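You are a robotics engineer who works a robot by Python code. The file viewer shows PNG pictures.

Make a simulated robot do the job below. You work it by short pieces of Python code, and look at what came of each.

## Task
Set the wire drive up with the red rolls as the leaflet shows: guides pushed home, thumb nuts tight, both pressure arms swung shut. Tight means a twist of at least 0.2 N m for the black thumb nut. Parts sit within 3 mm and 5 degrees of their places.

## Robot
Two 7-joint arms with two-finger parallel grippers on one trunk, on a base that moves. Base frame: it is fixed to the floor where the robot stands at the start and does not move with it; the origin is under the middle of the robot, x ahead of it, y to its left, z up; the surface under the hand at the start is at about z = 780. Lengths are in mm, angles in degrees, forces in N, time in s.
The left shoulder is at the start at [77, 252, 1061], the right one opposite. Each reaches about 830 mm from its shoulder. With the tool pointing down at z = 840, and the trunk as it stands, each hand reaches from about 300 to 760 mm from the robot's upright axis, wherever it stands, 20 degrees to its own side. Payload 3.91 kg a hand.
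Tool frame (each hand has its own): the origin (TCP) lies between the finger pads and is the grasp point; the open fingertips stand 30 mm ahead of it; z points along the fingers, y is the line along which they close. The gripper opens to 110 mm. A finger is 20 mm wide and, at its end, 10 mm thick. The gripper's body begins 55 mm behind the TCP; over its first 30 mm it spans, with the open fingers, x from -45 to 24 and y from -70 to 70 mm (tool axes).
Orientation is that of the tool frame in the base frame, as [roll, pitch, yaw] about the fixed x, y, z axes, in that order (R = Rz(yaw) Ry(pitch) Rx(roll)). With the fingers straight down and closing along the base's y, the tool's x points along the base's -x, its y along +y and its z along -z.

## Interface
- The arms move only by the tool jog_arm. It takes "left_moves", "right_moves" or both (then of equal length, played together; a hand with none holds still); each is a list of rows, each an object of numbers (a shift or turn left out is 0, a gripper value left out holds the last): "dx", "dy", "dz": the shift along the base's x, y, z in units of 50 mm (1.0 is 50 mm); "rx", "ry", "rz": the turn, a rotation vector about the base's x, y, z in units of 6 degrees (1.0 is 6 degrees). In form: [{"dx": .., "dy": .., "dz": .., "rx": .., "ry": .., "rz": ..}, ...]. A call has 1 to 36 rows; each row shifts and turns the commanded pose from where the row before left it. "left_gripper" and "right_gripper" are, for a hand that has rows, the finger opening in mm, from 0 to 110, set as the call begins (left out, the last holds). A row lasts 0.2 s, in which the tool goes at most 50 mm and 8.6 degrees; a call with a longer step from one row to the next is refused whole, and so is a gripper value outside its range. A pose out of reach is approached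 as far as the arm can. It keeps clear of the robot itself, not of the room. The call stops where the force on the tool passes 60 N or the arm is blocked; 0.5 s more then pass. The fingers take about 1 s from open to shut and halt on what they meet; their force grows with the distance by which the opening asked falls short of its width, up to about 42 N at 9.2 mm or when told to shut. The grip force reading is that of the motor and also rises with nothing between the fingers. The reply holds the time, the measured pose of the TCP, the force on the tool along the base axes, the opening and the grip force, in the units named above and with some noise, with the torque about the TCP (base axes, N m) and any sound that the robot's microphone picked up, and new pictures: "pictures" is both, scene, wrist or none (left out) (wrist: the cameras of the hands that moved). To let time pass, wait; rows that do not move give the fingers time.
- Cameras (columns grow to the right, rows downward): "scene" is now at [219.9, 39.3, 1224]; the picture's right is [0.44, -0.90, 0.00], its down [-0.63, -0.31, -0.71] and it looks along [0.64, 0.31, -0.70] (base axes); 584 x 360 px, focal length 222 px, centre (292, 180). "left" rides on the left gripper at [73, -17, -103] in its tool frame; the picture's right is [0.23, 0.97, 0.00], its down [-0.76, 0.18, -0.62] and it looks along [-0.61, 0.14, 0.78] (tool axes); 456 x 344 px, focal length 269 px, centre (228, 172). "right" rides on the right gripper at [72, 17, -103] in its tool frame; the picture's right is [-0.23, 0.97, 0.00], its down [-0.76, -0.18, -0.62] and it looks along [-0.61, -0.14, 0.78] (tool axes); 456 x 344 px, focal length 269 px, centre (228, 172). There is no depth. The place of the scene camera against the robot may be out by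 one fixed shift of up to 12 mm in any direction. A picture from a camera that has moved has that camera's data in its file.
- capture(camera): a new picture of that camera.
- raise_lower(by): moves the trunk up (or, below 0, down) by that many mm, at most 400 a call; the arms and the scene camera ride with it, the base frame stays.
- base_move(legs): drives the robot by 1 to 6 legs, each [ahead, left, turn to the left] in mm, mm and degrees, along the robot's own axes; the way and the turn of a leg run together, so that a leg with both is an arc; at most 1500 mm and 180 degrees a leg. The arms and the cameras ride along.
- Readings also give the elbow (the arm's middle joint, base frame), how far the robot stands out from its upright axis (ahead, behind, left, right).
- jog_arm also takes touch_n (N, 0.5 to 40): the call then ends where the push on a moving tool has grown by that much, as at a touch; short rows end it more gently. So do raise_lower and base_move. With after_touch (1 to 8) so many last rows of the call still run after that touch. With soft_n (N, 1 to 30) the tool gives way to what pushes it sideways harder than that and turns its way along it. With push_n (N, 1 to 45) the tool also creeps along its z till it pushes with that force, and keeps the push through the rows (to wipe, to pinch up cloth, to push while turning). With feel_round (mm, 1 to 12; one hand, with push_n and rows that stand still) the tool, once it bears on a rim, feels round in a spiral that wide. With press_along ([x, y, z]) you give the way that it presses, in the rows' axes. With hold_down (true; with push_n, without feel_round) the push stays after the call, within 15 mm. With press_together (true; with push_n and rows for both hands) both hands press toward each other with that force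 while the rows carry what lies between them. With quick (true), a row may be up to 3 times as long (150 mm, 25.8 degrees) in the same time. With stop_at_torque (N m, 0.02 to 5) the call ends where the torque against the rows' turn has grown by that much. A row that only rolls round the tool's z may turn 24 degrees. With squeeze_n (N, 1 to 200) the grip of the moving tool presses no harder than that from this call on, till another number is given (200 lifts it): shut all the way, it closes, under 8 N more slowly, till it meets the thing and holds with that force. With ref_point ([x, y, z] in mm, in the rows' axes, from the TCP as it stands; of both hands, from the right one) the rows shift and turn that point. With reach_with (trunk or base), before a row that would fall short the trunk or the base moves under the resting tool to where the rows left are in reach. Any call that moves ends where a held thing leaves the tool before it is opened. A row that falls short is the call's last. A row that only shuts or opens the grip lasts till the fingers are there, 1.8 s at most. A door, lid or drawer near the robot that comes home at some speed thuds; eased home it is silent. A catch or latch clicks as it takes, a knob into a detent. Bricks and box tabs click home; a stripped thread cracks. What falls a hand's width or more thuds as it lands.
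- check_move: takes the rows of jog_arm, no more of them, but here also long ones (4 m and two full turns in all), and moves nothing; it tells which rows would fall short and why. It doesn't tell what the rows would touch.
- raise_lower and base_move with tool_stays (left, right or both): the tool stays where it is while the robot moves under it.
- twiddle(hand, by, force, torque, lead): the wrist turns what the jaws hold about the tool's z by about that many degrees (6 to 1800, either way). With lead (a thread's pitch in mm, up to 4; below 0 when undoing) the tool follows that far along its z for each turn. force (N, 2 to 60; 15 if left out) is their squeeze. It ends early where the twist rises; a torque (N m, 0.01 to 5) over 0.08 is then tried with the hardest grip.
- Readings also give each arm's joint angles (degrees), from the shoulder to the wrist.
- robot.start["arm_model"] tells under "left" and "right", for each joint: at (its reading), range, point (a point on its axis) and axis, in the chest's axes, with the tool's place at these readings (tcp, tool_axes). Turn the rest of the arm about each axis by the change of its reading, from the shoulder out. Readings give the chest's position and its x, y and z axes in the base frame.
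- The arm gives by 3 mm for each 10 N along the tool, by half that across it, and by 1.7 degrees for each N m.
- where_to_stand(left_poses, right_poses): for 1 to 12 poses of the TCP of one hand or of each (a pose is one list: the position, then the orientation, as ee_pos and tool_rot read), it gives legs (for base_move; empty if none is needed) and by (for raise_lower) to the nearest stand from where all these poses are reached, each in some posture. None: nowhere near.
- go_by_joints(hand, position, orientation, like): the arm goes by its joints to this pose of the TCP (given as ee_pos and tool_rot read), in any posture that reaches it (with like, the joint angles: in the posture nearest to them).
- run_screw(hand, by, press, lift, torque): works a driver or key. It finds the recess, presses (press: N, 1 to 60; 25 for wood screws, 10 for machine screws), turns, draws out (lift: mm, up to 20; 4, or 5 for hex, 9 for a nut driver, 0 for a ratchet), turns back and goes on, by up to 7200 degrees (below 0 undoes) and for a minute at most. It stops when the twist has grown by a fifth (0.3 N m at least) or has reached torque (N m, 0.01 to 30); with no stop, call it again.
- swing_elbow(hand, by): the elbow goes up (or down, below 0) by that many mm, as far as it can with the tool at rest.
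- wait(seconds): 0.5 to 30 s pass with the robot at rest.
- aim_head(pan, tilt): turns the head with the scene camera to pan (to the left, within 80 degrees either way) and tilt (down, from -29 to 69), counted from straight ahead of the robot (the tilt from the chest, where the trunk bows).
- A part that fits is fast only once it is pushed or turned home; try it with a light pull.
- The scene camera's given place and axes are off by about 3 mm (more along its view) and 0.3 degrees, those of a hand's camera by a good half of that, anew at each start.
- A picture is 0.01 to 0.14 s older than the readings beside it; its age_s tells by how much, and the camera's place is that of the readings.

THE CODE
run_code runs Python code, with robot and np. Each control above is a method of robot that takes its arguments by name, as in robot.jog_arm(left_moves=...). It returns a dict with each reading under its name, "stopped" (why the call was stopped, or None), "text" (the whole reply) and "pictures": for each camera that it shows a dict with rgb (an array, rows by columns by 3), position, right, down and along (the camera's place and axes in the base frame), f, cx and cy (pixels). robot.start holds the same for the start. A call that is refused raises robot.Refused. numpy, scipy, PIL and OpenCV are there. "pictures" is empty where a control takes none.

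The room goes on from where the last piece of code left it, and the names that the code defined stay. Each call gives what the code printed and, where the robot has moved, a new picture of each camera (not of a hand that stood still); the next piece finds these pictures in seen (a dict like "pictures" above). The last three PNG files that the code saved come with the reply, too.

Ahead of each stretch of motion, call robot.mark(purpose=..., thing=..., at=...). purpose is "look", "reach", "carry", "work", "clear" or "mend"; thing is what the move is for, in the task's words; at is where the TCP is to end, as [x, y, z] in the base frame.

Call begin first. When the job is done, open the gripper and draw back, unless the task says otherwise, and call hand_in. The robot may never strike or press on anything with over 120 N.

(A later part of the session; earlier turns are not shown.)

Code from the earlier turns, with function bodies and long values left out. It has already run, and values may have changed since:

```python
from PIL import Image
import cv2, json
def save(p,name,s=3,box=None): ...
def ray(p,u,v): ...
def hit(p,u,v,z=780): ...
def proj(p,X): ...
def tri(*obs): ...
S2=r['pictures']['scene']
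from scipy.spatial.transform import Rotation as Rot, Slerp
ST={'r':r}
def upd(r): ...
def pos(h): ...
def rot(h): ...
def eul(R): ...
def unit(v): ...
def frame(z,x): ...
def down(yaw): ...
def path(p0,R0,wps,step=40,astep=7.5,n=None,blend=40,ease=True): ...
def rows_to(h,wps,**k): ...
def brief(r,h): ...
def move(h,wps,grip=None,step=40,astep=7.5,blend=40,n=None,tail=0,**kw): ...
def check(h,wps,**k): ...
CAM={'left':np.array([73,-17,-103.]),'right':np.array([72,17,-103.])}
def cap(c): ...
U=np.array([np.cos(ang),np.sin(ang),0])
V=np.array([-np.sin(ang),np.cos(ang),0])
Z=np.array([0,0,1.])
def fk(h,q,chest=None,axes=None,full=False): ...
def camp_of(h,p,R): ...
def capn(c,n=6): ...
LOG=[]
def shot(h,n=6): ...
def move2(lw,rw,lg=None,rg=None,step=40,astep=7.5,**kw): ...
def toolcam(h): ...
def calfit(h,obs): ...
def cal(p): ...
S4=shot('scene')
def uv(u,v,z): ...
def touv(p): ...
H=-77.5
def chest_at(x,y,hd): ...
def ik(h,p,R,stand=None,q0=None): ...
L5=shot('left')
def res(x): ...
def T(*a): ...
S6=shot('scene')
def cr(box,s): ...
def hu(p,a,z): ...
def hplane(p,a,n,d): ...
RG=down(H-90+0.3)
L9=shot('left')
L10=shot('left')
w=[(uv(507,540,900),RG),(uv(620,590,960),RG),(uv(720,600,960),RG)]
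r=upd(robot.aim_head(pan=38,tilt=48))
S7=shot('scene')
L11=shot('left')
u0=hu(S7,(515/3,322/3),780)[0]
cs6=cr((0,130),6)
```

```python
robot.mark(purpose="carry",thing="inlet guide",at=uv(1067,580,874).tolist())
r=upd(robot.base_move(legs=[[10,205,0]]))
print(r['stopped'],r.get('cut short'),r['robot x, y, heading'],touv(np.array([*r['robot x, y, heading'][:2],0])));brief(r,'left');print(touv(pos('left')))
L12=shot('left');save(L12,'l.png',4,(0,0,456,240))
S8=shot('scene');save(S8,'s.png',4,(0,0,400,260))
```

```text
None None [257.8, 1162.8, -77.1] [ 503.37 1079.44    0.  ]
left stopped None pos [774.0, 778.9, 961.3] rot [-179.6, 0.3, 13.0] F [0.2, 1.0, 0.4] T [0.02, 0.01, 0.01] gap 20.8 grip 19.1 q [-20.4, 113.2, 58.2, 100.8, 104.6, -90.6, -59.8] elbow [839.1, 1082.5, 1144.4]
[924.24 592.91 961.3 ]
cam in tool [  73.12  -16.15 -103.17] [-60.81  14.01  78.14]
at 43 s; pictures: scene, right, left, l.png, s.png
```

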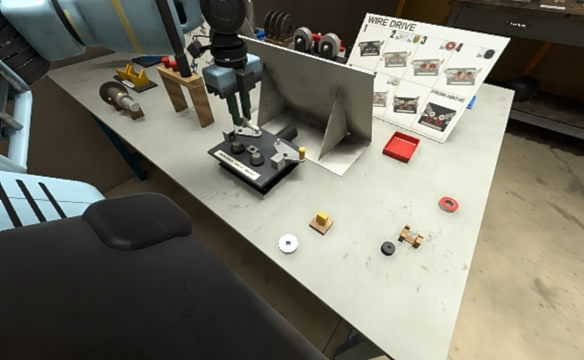

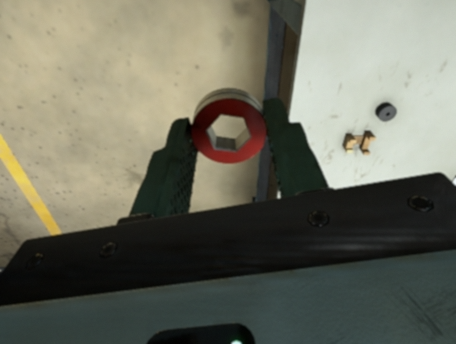

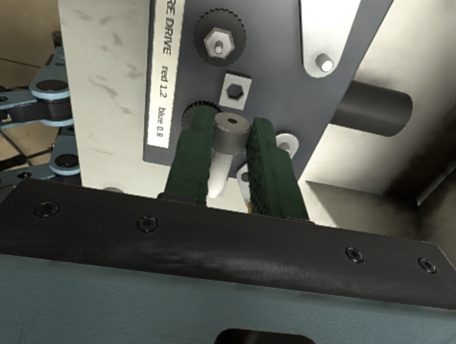

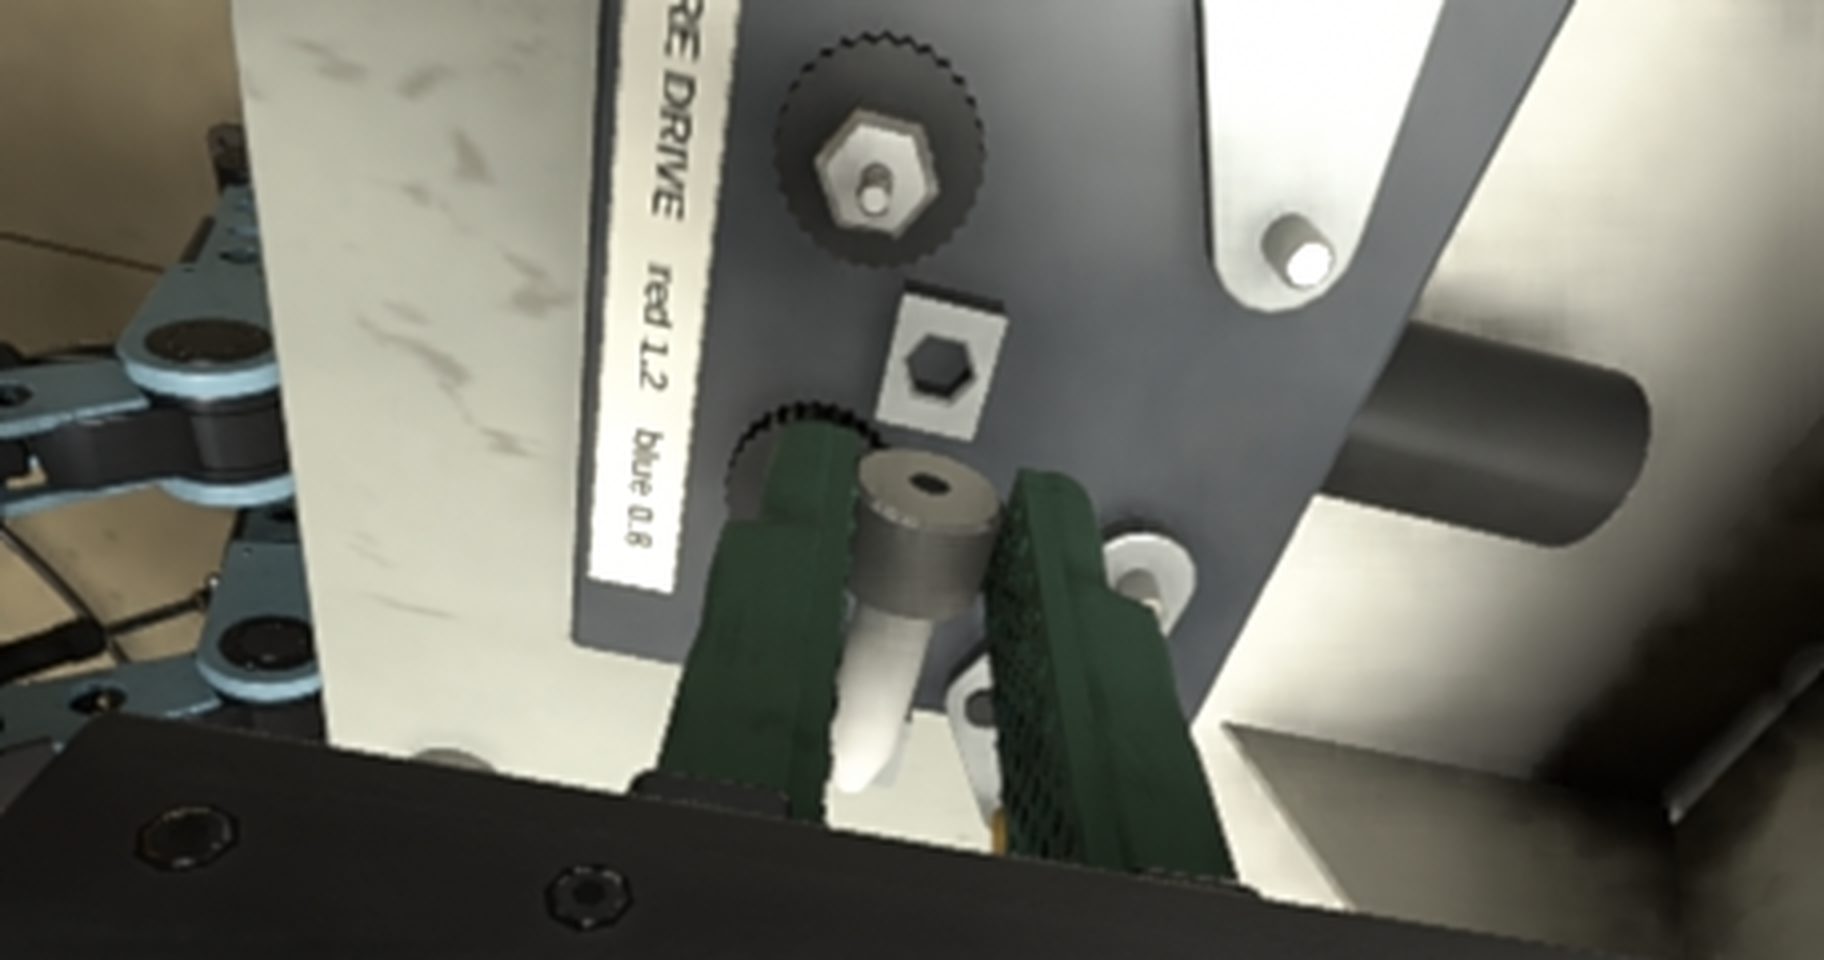

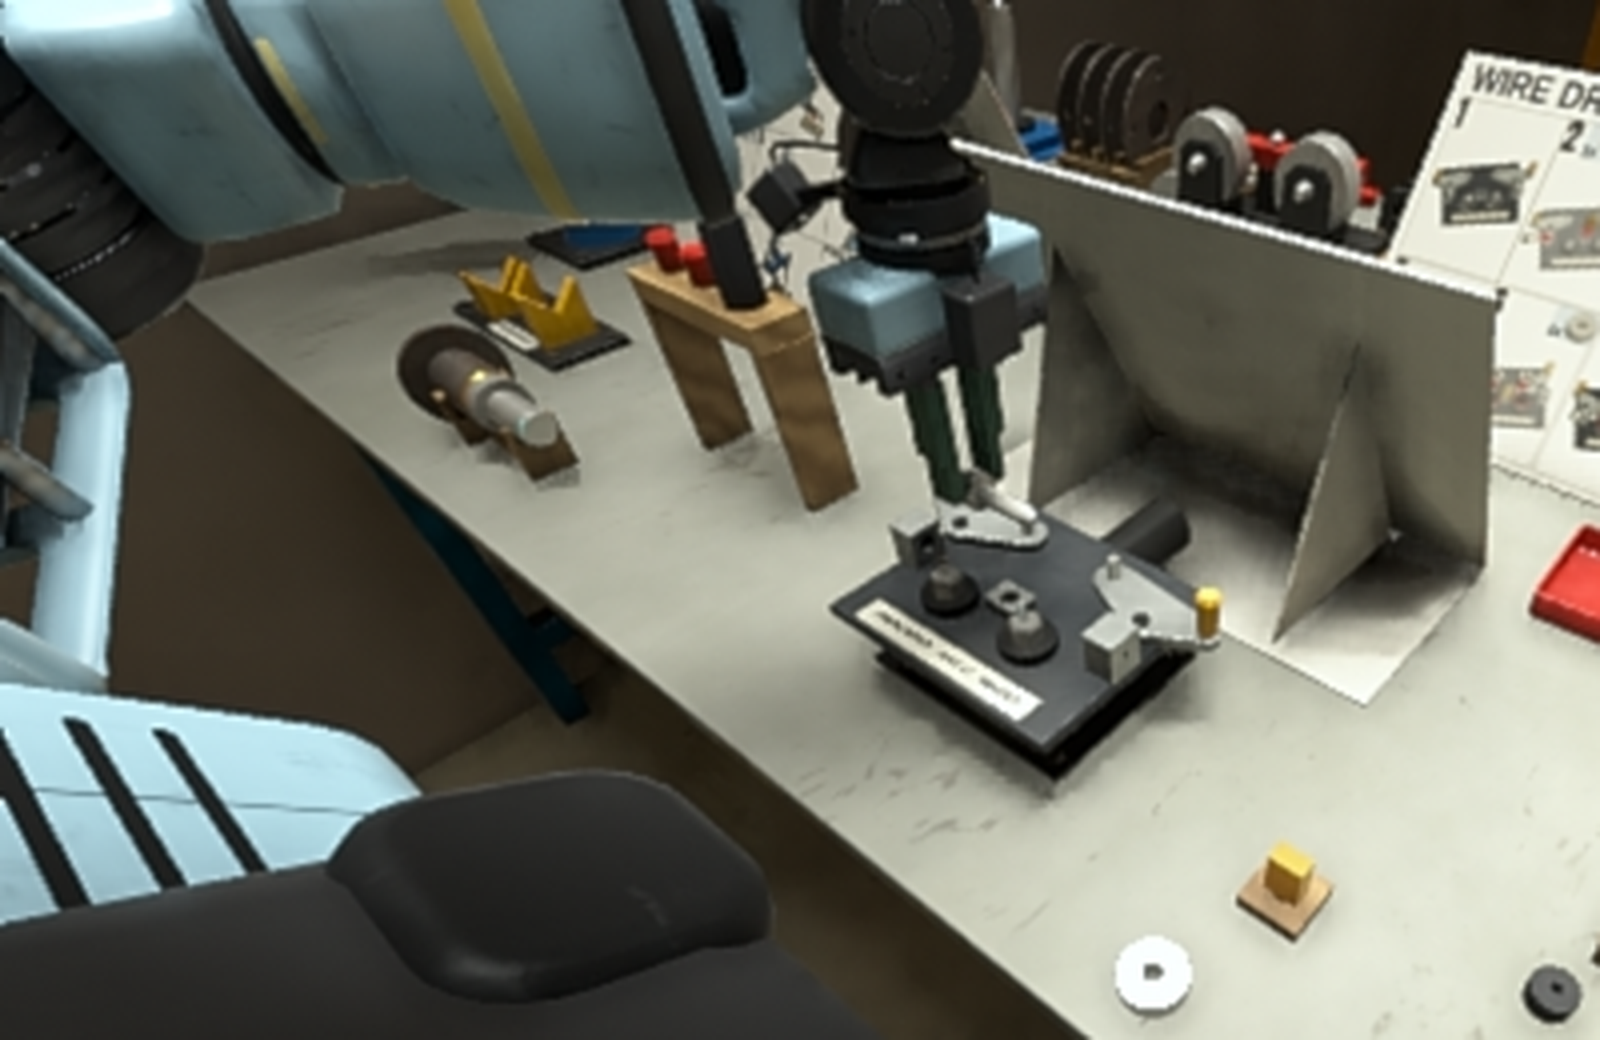

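```python
print('tool base',hu(S8,(745/4,297/4),933),T((S8,745/4,297/4),(S7,459/3,171/3)),'foot',hu(S8,(812/4,512/4),780),hu(S8,(858/4,490/4),780))
C12=cal(L12)
print('cam box extents',hplane(S8,(748/4,190/4),V,625),hplane(S8,(780/4,236/4),V,625))
for q in [(573,642),(600,0),(1575,0),(1195,720)]: print(hu(C12,(q[0]/4,q[1]/4),828))
print('platecorner',T((C12,573/4,642/4),(S8,1046/4,748/4)))
print('socket',T((C12,940/4,369/4),(S8,1011/4,597/4)))
w=[(uv(1015,590,940),RG)]
check('left',w)
move('left',w,step=25)
L13=shot('left');save(L13,'l.png',4,(0,0,456,240))
```

```text
tool base [1230.1  534.2  933. ] (array([1223.9,  536.8,  936.1]), array([0.7, 0.7])) foot [1180.3  565.5  780. ] [1176.  521.  780.]
cam box extents [1010.4  625.  1070. ] [ 994.  625. 1053.]
[805.4 662.1 828. ]
[957.9 663.7 828. ]
[1000.8  488.   828. ]
[820.4 486.6 828. ]
platecorner (array([811.3, 661.1, 834.8]), array([0.6, 0.6]))
socket (array([911. , 587.1, 844. ]), array([1.1, 1.1]))
every row is in reach
left stopped None pos [861.2, 795.2, 939.8] rot [-179.9, 0.3, 12.8] F [0.2, 0.3, -0.2] T [-0.01, -0.02, 0.03] gap 20.8 grip 18.8 q [-20.5, 107.9, 54.7, 90.8, 100.9, -90.3, -74.6] elbow [847.5, 1108.3, 1120.4]
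{"left joints allow a turn about the tool's z of": [90.0, -250.0]}
cam in tool [  74.21  -17.76 -103.36] [-60.55  14.39  78.27]
at 44 s; pictures: scene, left, l.png
```

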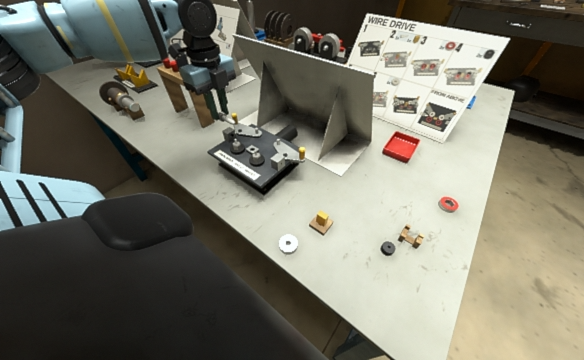

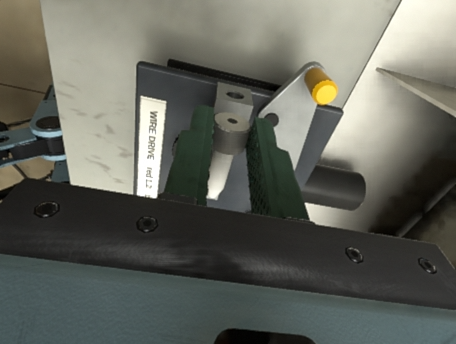

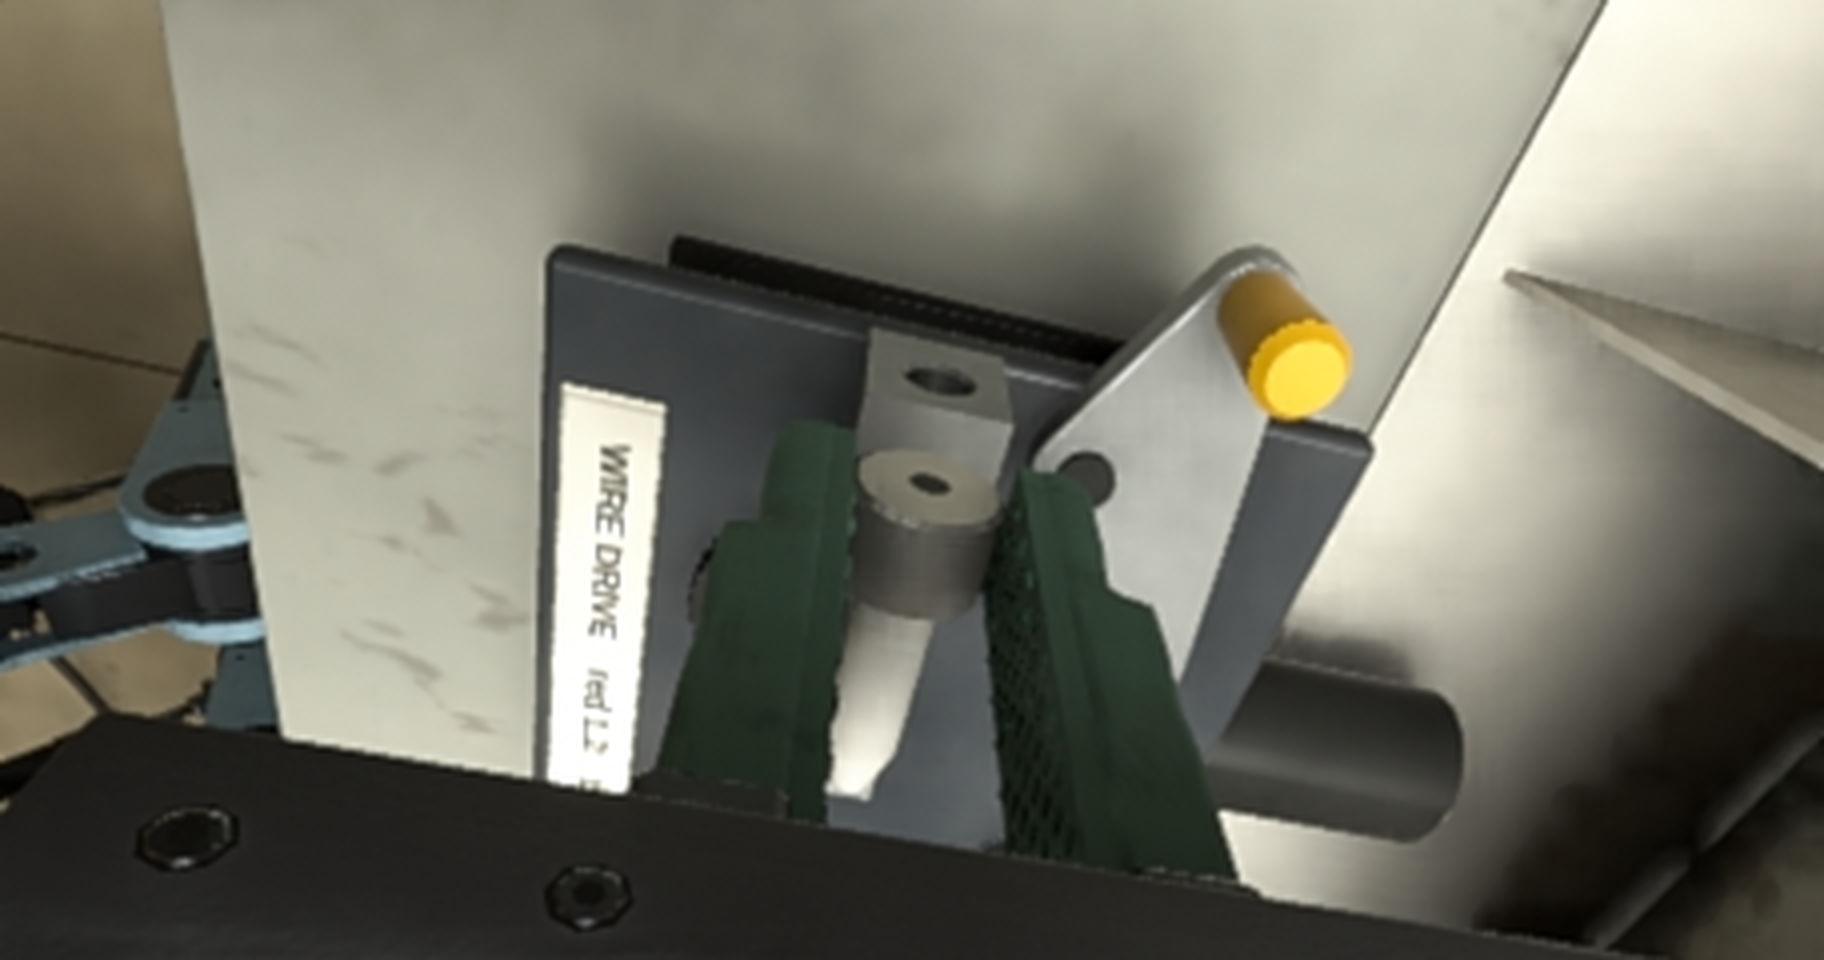

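```python
w=[(uv(1066,585,905),RG)]
move('left',w,step=20)
L14=shot('left');save(L14,'l.png',4,(0,0,456,240))
def ortho(p,z,ur,vr,s=5):
    us=np.arange(ur[1],ur[0],-1/s);vs=np.arange(vr[0],vr[1],1/s)
    uu,vv=np.meshgrid(us,vs);X=uu[...,None]*U+vv[...,None]*V+Z*z
    q=proj(p,X).astype(np.float32)-0.5
    return cv2.remap(p['rgb'],q[...,0],q[...,1],cv2.INTER_CUBIC)
def grid(im,ur,vr,s=5,g=10):
    im=im.copy()
    for u in np.arange(np.ceil(ur[0]/g)*g,ur[1],g):
        x=int(round((ur[1]-u)*s));cv2.putText(im,str(int(u)),(x-14,12),0,0.4,(255,0,255),1)
        for v in np.arange(np.ceil(vr[0]/g)*g,vr[1],g):
            y=int(round((v-vr[0])*s));cv2.circle(im,(x,y),1,(0,255,255),-1);cv2.putText(im,str(int(v)),(0,y+4),0,0.4,(255,0,255),1)
    return im
C13=cal(L13);C14=cal(L14)
ur=(880,1050);vr=(480,680)
Image.fromarray(np.hstack([grid(ortho(c,832,ur,vr,4),ur,vr,4) for c in (C12,C13,C14)])).save('o.png')
S9=shot('scene');save(S9,'s.png',10,(150,60,270,160))
```

```text
left stopped None pos [914.4, 802.8, 905.8] rot [179.8, -0.4, 12.9] F [0.0, -0.4, 0.5] T [-0.02, -0.01, -0.01] gap 20.8 grip 19.4 q [-24.1, 107.4, 52.1, 82.2, 99.8, -85.8, -84.0] elbow [850.8, 1103.7, 1112.5]
{"left joints allow a turn about the tool's z of": [80.0, -250.0]}
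cam in tool [  74.93  -16.8  -104.14] [-60.71  13.99  78.23]
at 46 s; pictures: scene, left, l.png, s.png
```

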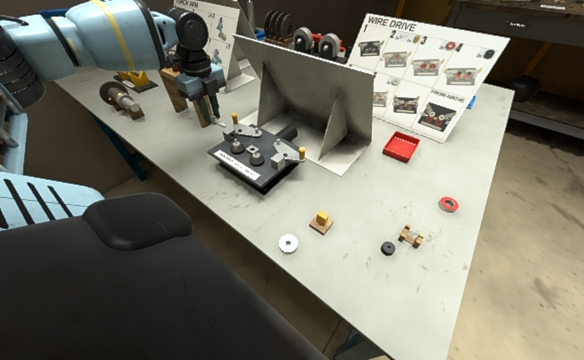

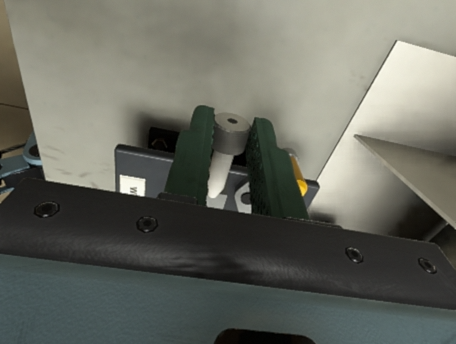

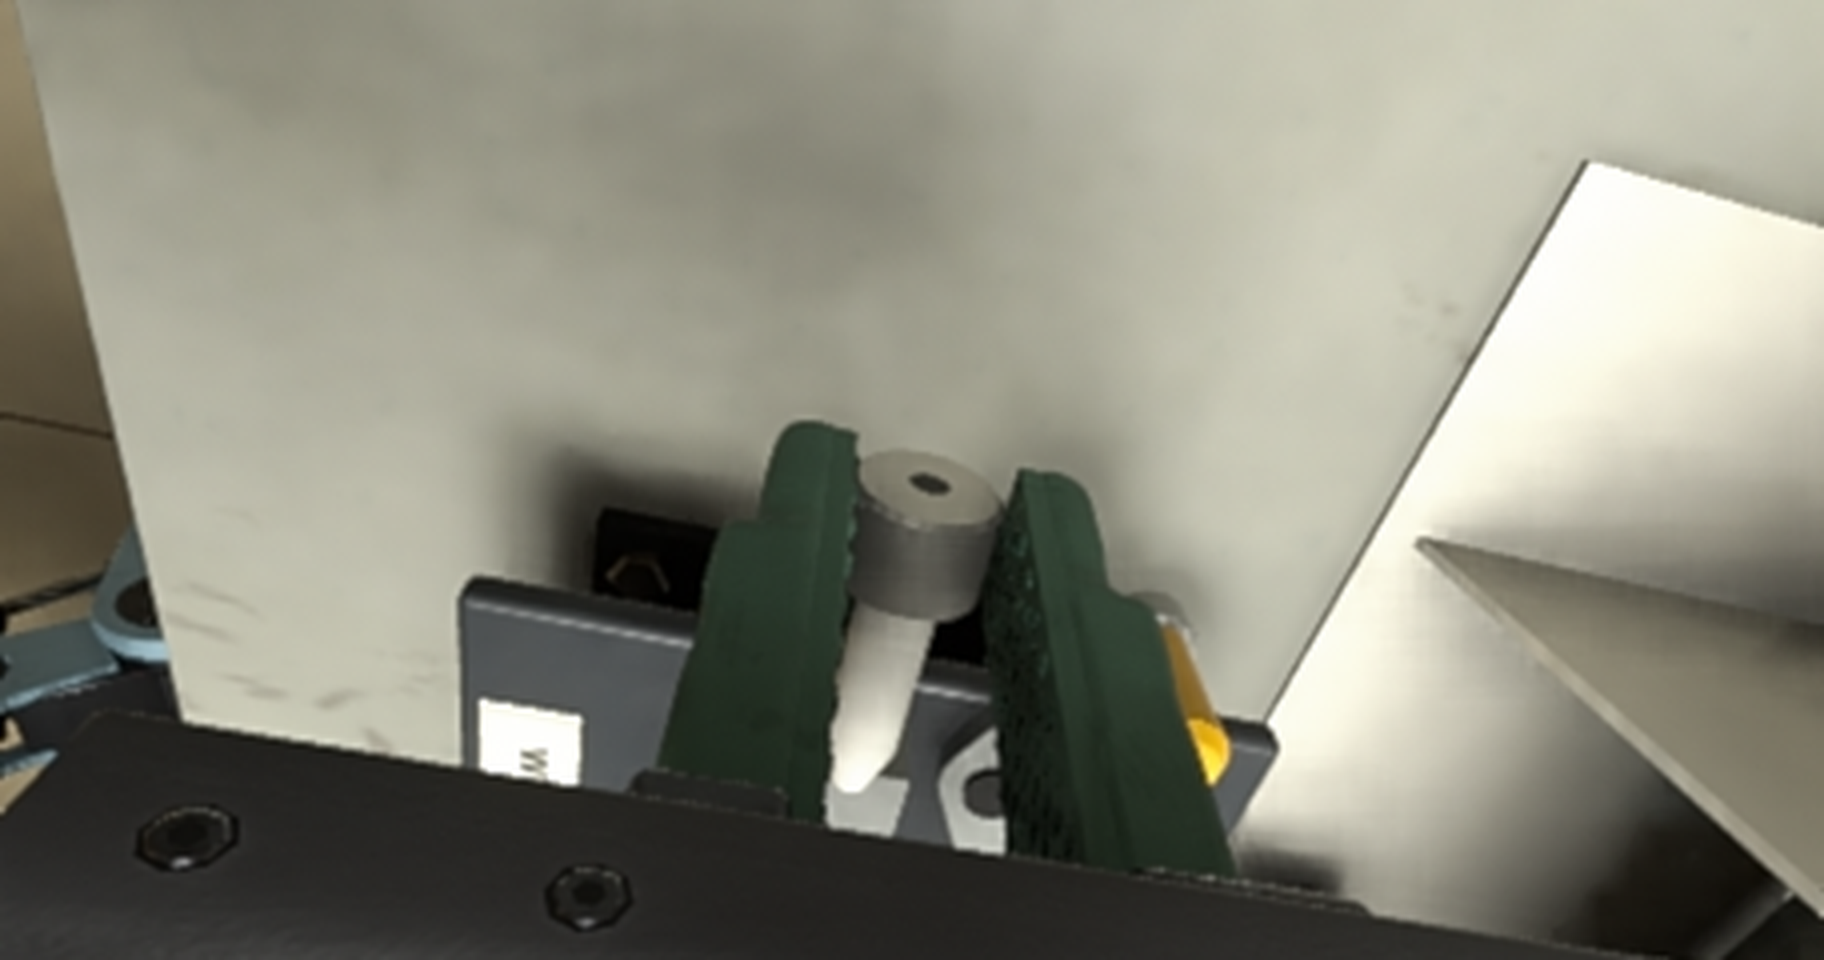

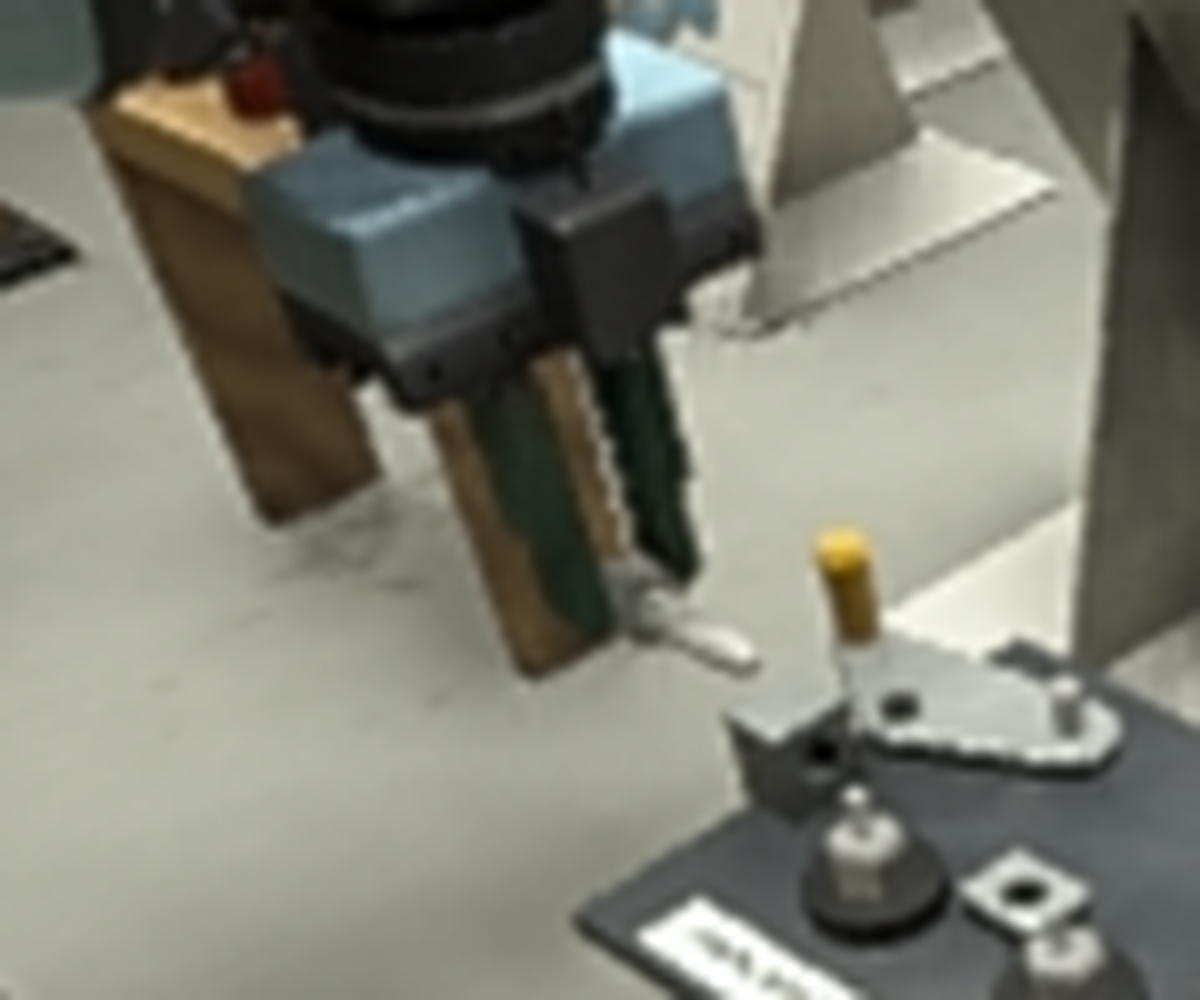

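```python
def avgcam(p):
    # mean of the TCP-based and the given camera pose
    c=cal(p);h=p['h']
    offs=[q['R'].inv().apply(q['position']-q['tcp']) for q in LOG if q['h']==h]
    Ra=Rot.from_matrix(np.column_stack([c['right'],c['down'],c['along']]));Rb=Rot.from_matrix(np.column_stack([p['right'],p['down'],p['along']]))
    M=Rot.concatenate([Ra,Rb]).mean().as_matrix()
    c['position']=(c['position']+p['position']+p['R'].apply(CAM[h]-np.mean(offs,0)))/2
    c['right'],c['down'],c['along']=M.T
    return c
for f in (cal,lambda p:p,avgcam):
    a,b,c=f(L12),f(L13),f(L14)
    print('A',T((b,563/4,381/4),(c,480/4,699/4)),'B',T((b,667/4,403/4),(c,582/4,716/4)))
    print(' C',T((b,1012/4,423/4),(c,908/4,780/4)),'D',T((b,1086/4,479/4),(c,988/4,793/4)))
    print(' E',T((b,1506/4,275/4),(c,1418/4,543/4)),'r',T((a,660/4,268/4),(b,598/4,672/4)))
save(L13,'l.png',16,(205,70,275,130))
Image.fromarray(np.hstack([grid(ortho(avgcam(c),832,ur,vr,3),ur,vr,3,20) for c in (L12,L13,L14)])).save('o.png')
```

```text
A (array([987. , 656.3, 841.5]), array([0.5, 0.5])) B (array([987.2, 636.2, 841.5]), array([0.6, 0.6]))
 C (array([1011.6,  574.4,  870.5]), array([0.5, 0.5])) D (array([996.7, 554. , 853.9]), array([0.8, 0.8]))
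 E (array([1037.3,  454.1,  784. ]), array([0.1, 0.1])) r (array([917.2, 645.3, 843.8]), array([0.5, 0.5]))
A (array([989.8, 655. , 842.8]), array([0.6, 0.6])) B (array([990. , 634.9, 842.8]), array([0.6, 0.6]))
 C (array([1014.3,  573.2,  871.6]), array([0.3, 0.3])) D (array([999.5, 553. , 855.3]), array([0.6, 0.6]))
 E (array([1040.4,  453.7,  785.9]), array([0.2, 0.2])) r (array([916.7, 644.2, 840.6]), array([0.1, 0.1]))
A (array([987.6, 656.5, 841.4]), array([0.5, 0.5])) B (array([987.8, 636.4, 841.4]), array([0.6, 0.6]))
 C (array([1012.1,  574.6,  870.3]), array([0.4, 0.4])) D (array([997.3, 554.3, 853.8]), array([0.7, 0.7]))
 E (array([1038. ,  454.7,  784.2]), array([0.1, 0.1])) r (array([916.1, 645.6, 841.4]), array([0.3, 0.3]))
at 46 s; pictures: l.png, o.png
```

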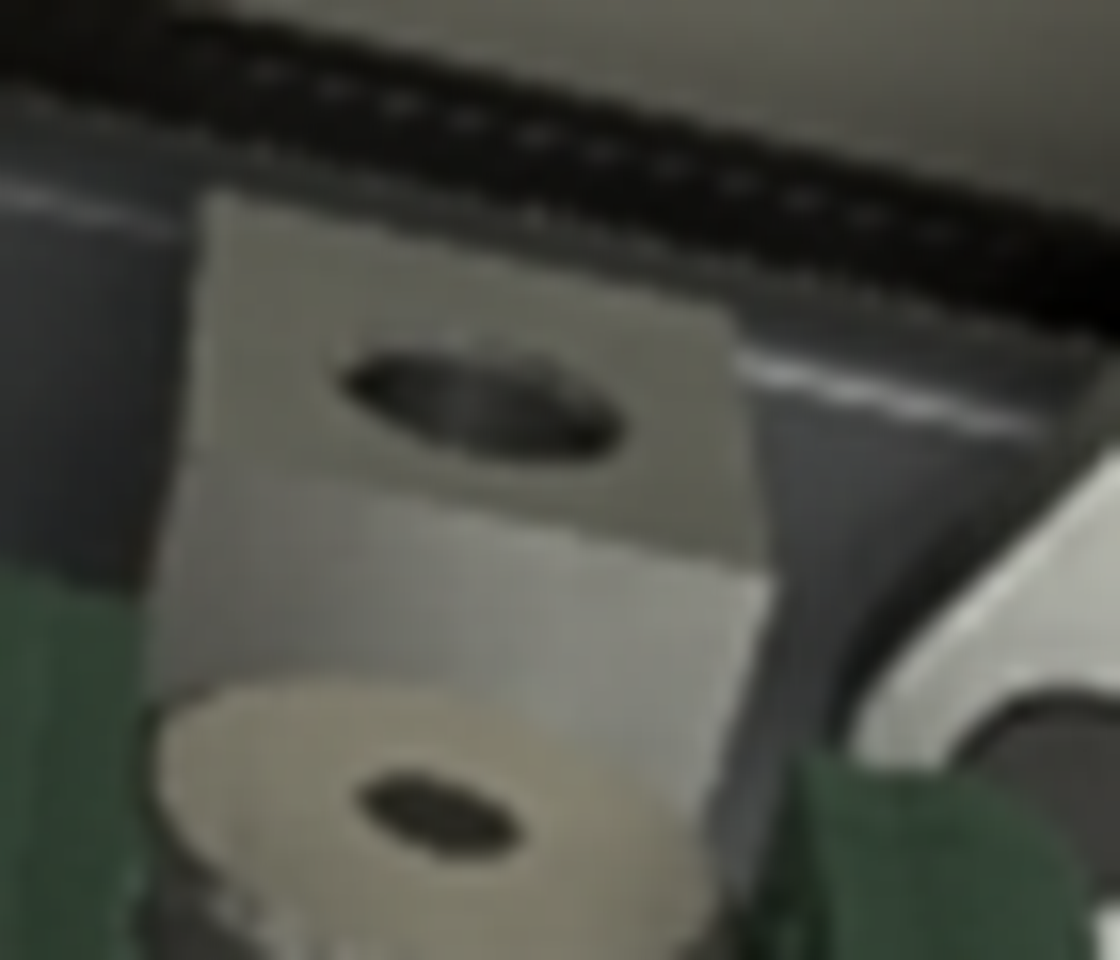

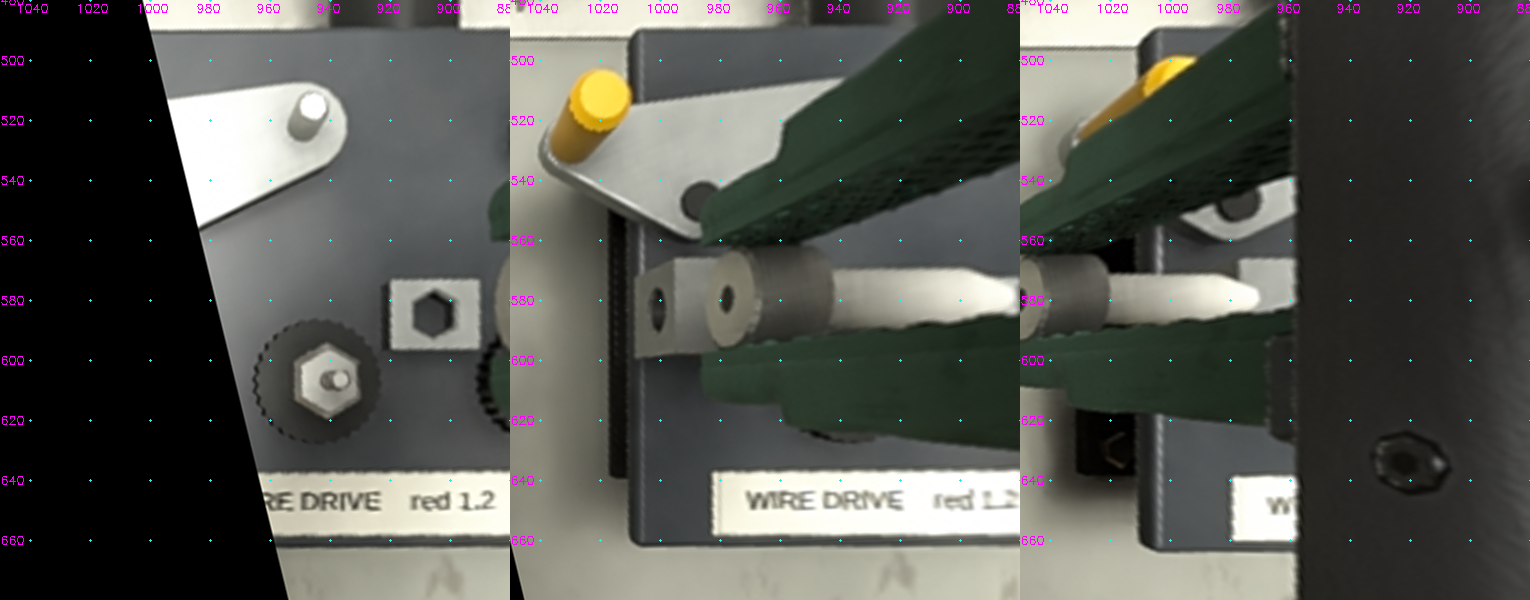

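```python
b=avgcam(L13);c13=cr((205,70),16)
for q in [(485,405),(340,378),(628,430),(500,352),(480,458),(205,195),(735,315),(185,455),(773,578)]: print(q,hplane(b,c13(*q),U,1012.1))
tc=toolcam('left');c8=cr((150,60),8)
for z in (27,28,29): print(z,hit(tc,*c8(660,488),z),hit(tc,*c8(502,1092),z),np.linalg.norm(hit(tc,*c8(516,458),z)-hit(tc,*c8(806,525),z)))
print('tcp est',touv(avgcam(L14)['position']-rot('left').apply(CAM['left'])),touv(pos('left')))
a=avgcam(L12)
print([hu(a,(x/4,y/4),841) for x,y in [(588,577),(672,592),(620,0),(741,0)]],[hu(b,(x/4,y/4),841) for x,y in [(563,381),(667,403),(549,780),(629,790)]])
```

```text
(485, 405) [1012.1  586.5  859.5]
(340, 378) [1012.1  593.1  860.2]
(628, 430) [1012.1  579.9  858.6]
(500, 352) [1012.1  585.7  853.1]
(480, 458) [1012.1  586.9  865.3]
(205, 195) [1012.1  599.8  842.5]
(735, 315) [1012.1  573.8  841.8]
(185, 455) [1012.1  599.7  871.9]
(773, 578) [1012.1  574.1  870.8]
27 [ 6.14 -0.61 27.  ] [-51.23  -0.11  27.  ] 20.169357831100974
28 [ 5.63 -0.47 28.  ] [-52.18   0.03  28.  ] 20.32485539875399
29 [ 5.12 -0.33 29.  ] [-53.14   0.17  29.  ] 20.480352966407004
tcp est [1066.92  585.82  905.79] [1066.48  585.86  905.8 ]
[array([837. , 656.4, 841. ]), array([837.6, 635.8, 841. ]), array([960.6, 657.1, 841. ]), array([965.6, 636.4, 841. ])] [array([987.3, 656. , 841. ]), array([987.5, 635.8, 841. ]), array([876.9, 655.7, 841. ]), array([878.2, 635.4, 841. ])]
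at 46 s; pictures: none, as the robot has not moved
```

```python
RG=down(H-90+0.15)
def F(h='left',r=None):
    r=r or ST['r'];f=r.get(h+'_mean force',r[h+'_contact_force']);print('tcp',touv(pos(h)),'Fuv',touv(np.array(f)),'Tuv',touv(np.array(r[h+'_ft_torque'])))
robot.mark(purpose="carry",thing="inlet guide",at=uv(1022,586.6,887).tolist())
r=move('left',[(uv(1068,586.6,887),RG)],step=8)
L15=shot('left');S10=shot('scene');save(S10,'s.png',14,(190,90,270,160))
c=avgcam(L15);print(proj(c,uv(1012.1,586.6,859)),proj(tc,[-52.2,0,28]))
save(L15,'l0.png',4,(0,0,456,240))
```

```text
left stopped None pos [916.3, 803.5, 886.1] rot [-179.9, 0.1, 12.5] F [0.2, 0.2, -0.2] T [0.0, -0.02, 0.01] gap 20.8 grip 19.1 q [-26.0, 107.3, 51.2, 81.9, 100.2, -83.2, -85.0] elbow [848.4, 1099.5, 1107.1]
{"left joints allow a turn about the tool's z of": [80.0, -260.0]}
cam in tool [  73.96  -15.81 -103.9 ] [-60.62  14.29  78.23]
[210.01 201.78] [212.71 196.5 ]
at 47 s; pictures: scene, left, s.png, l0.png
```

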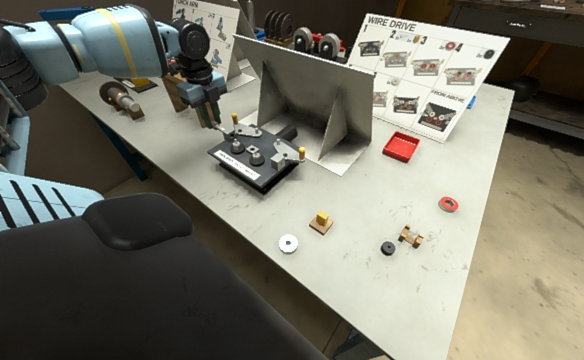

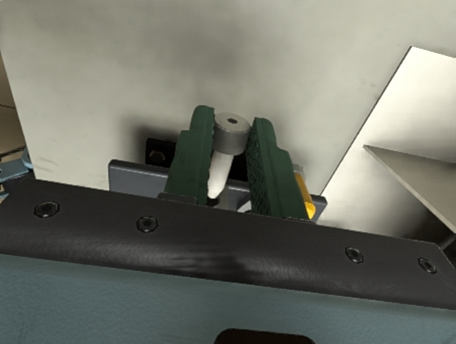

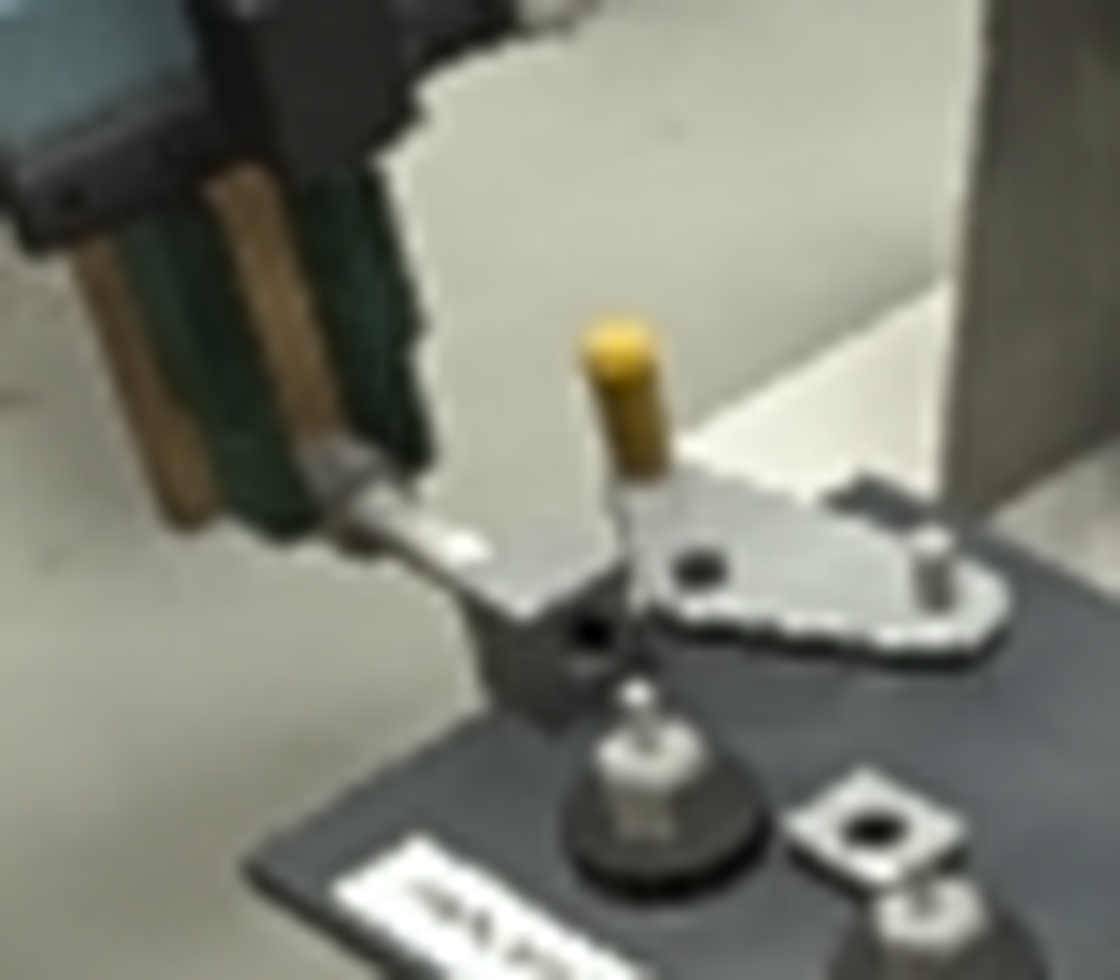

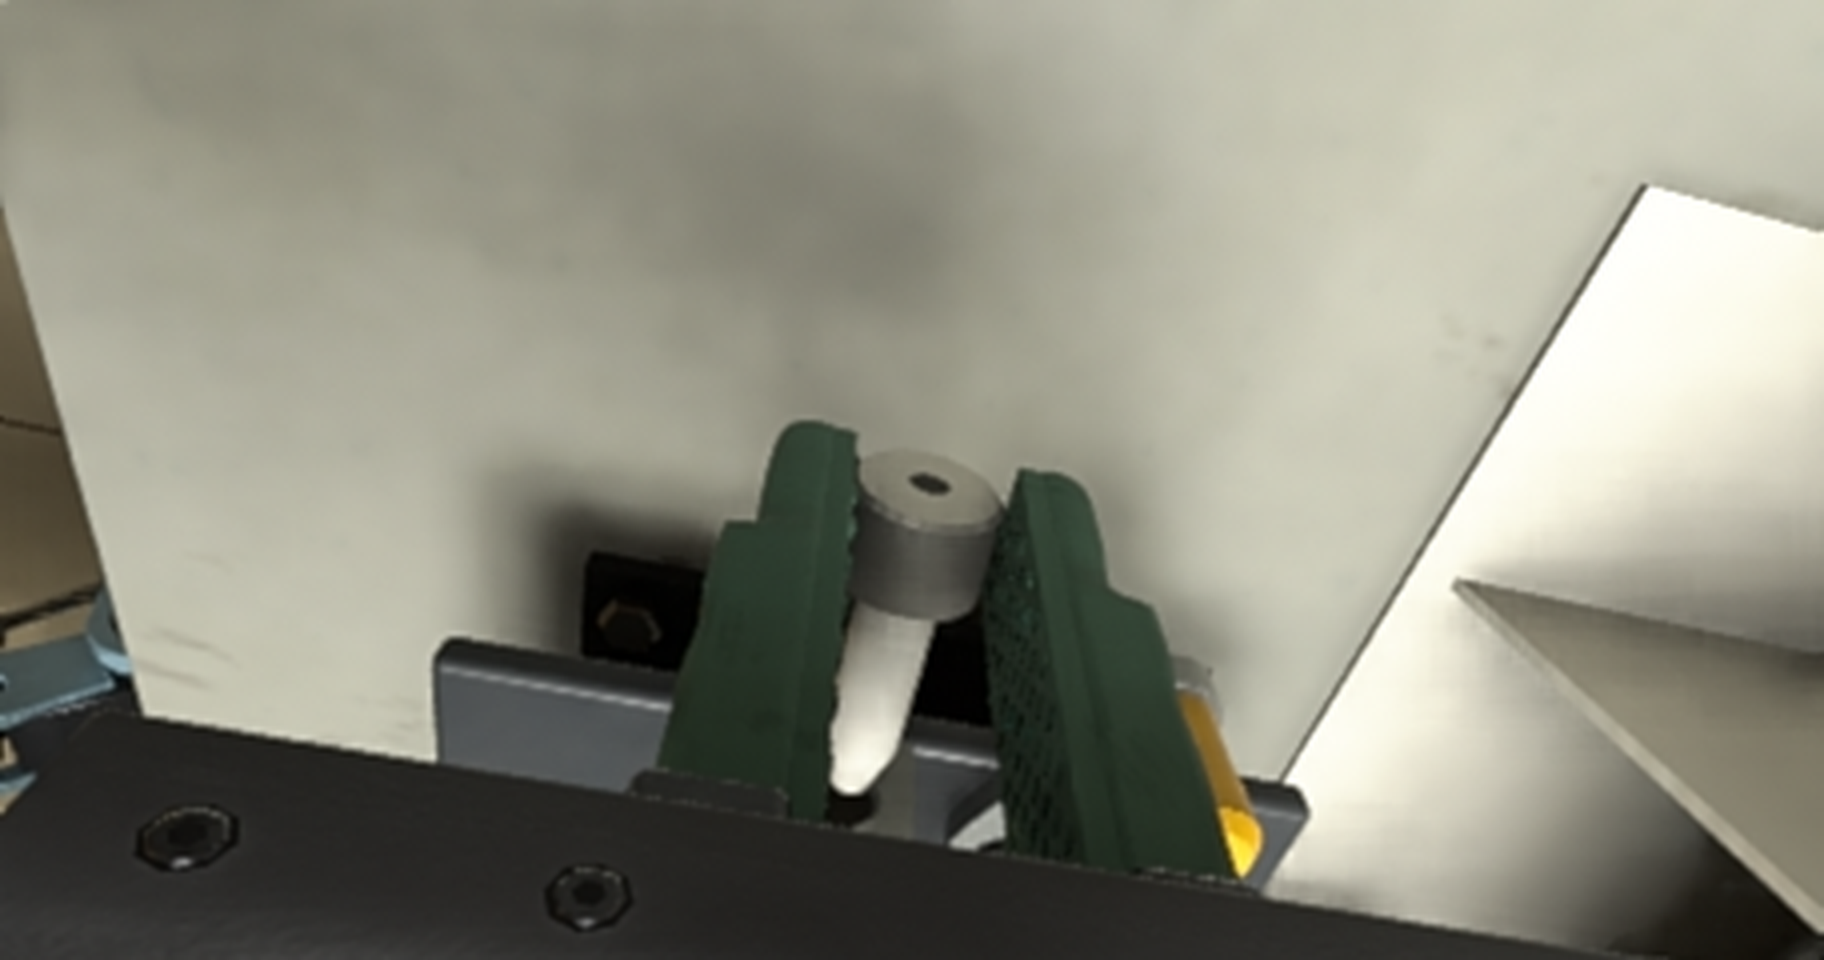

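```python
robot.mark(purpose="work",thing="inlet guide",at=uv(1022,587,887).tolist())
p=pos('left')
r=move('left',[(p-U*5+V*.5,None),(p-U*24+V*.5,None)],step=2,blend=2,touch_n=4,tail=3);F()
L16=shot('left');save(L16,'l.png',8,(150,60,310,220))
```

```text
left stopped None pos [892.8, 798.7, 886.7] rot [-179.9, 0.1, 12.5] F [0.5, -1.0, -0.5] T [0.01, 0.0, -0.01] gap 20.8 grip 18.9 q [-25.2, 107.4, 50.9, 86.3, 99.9, -82.9, -80.5] elbow [846.9, 1097.7, 1108.6]
{'left_mean force': [0.18, -0.14, 0.27], 'right_mean force': [0.16, 0.21, -1.36], "left joints allow a turn about the tool's z of": [90.0, -250.0]}
tcp [1044.51  586.53  886.7 ] Fuv [ 0.15 -0.18  0.27] Tuv [ 0.01 -0.   -0.01]
cam in tool [  75.21  -17.78 -103.9 ] [-60.47  14.28  78.35]
at 51 s; pictures: scene, left, l.png
```

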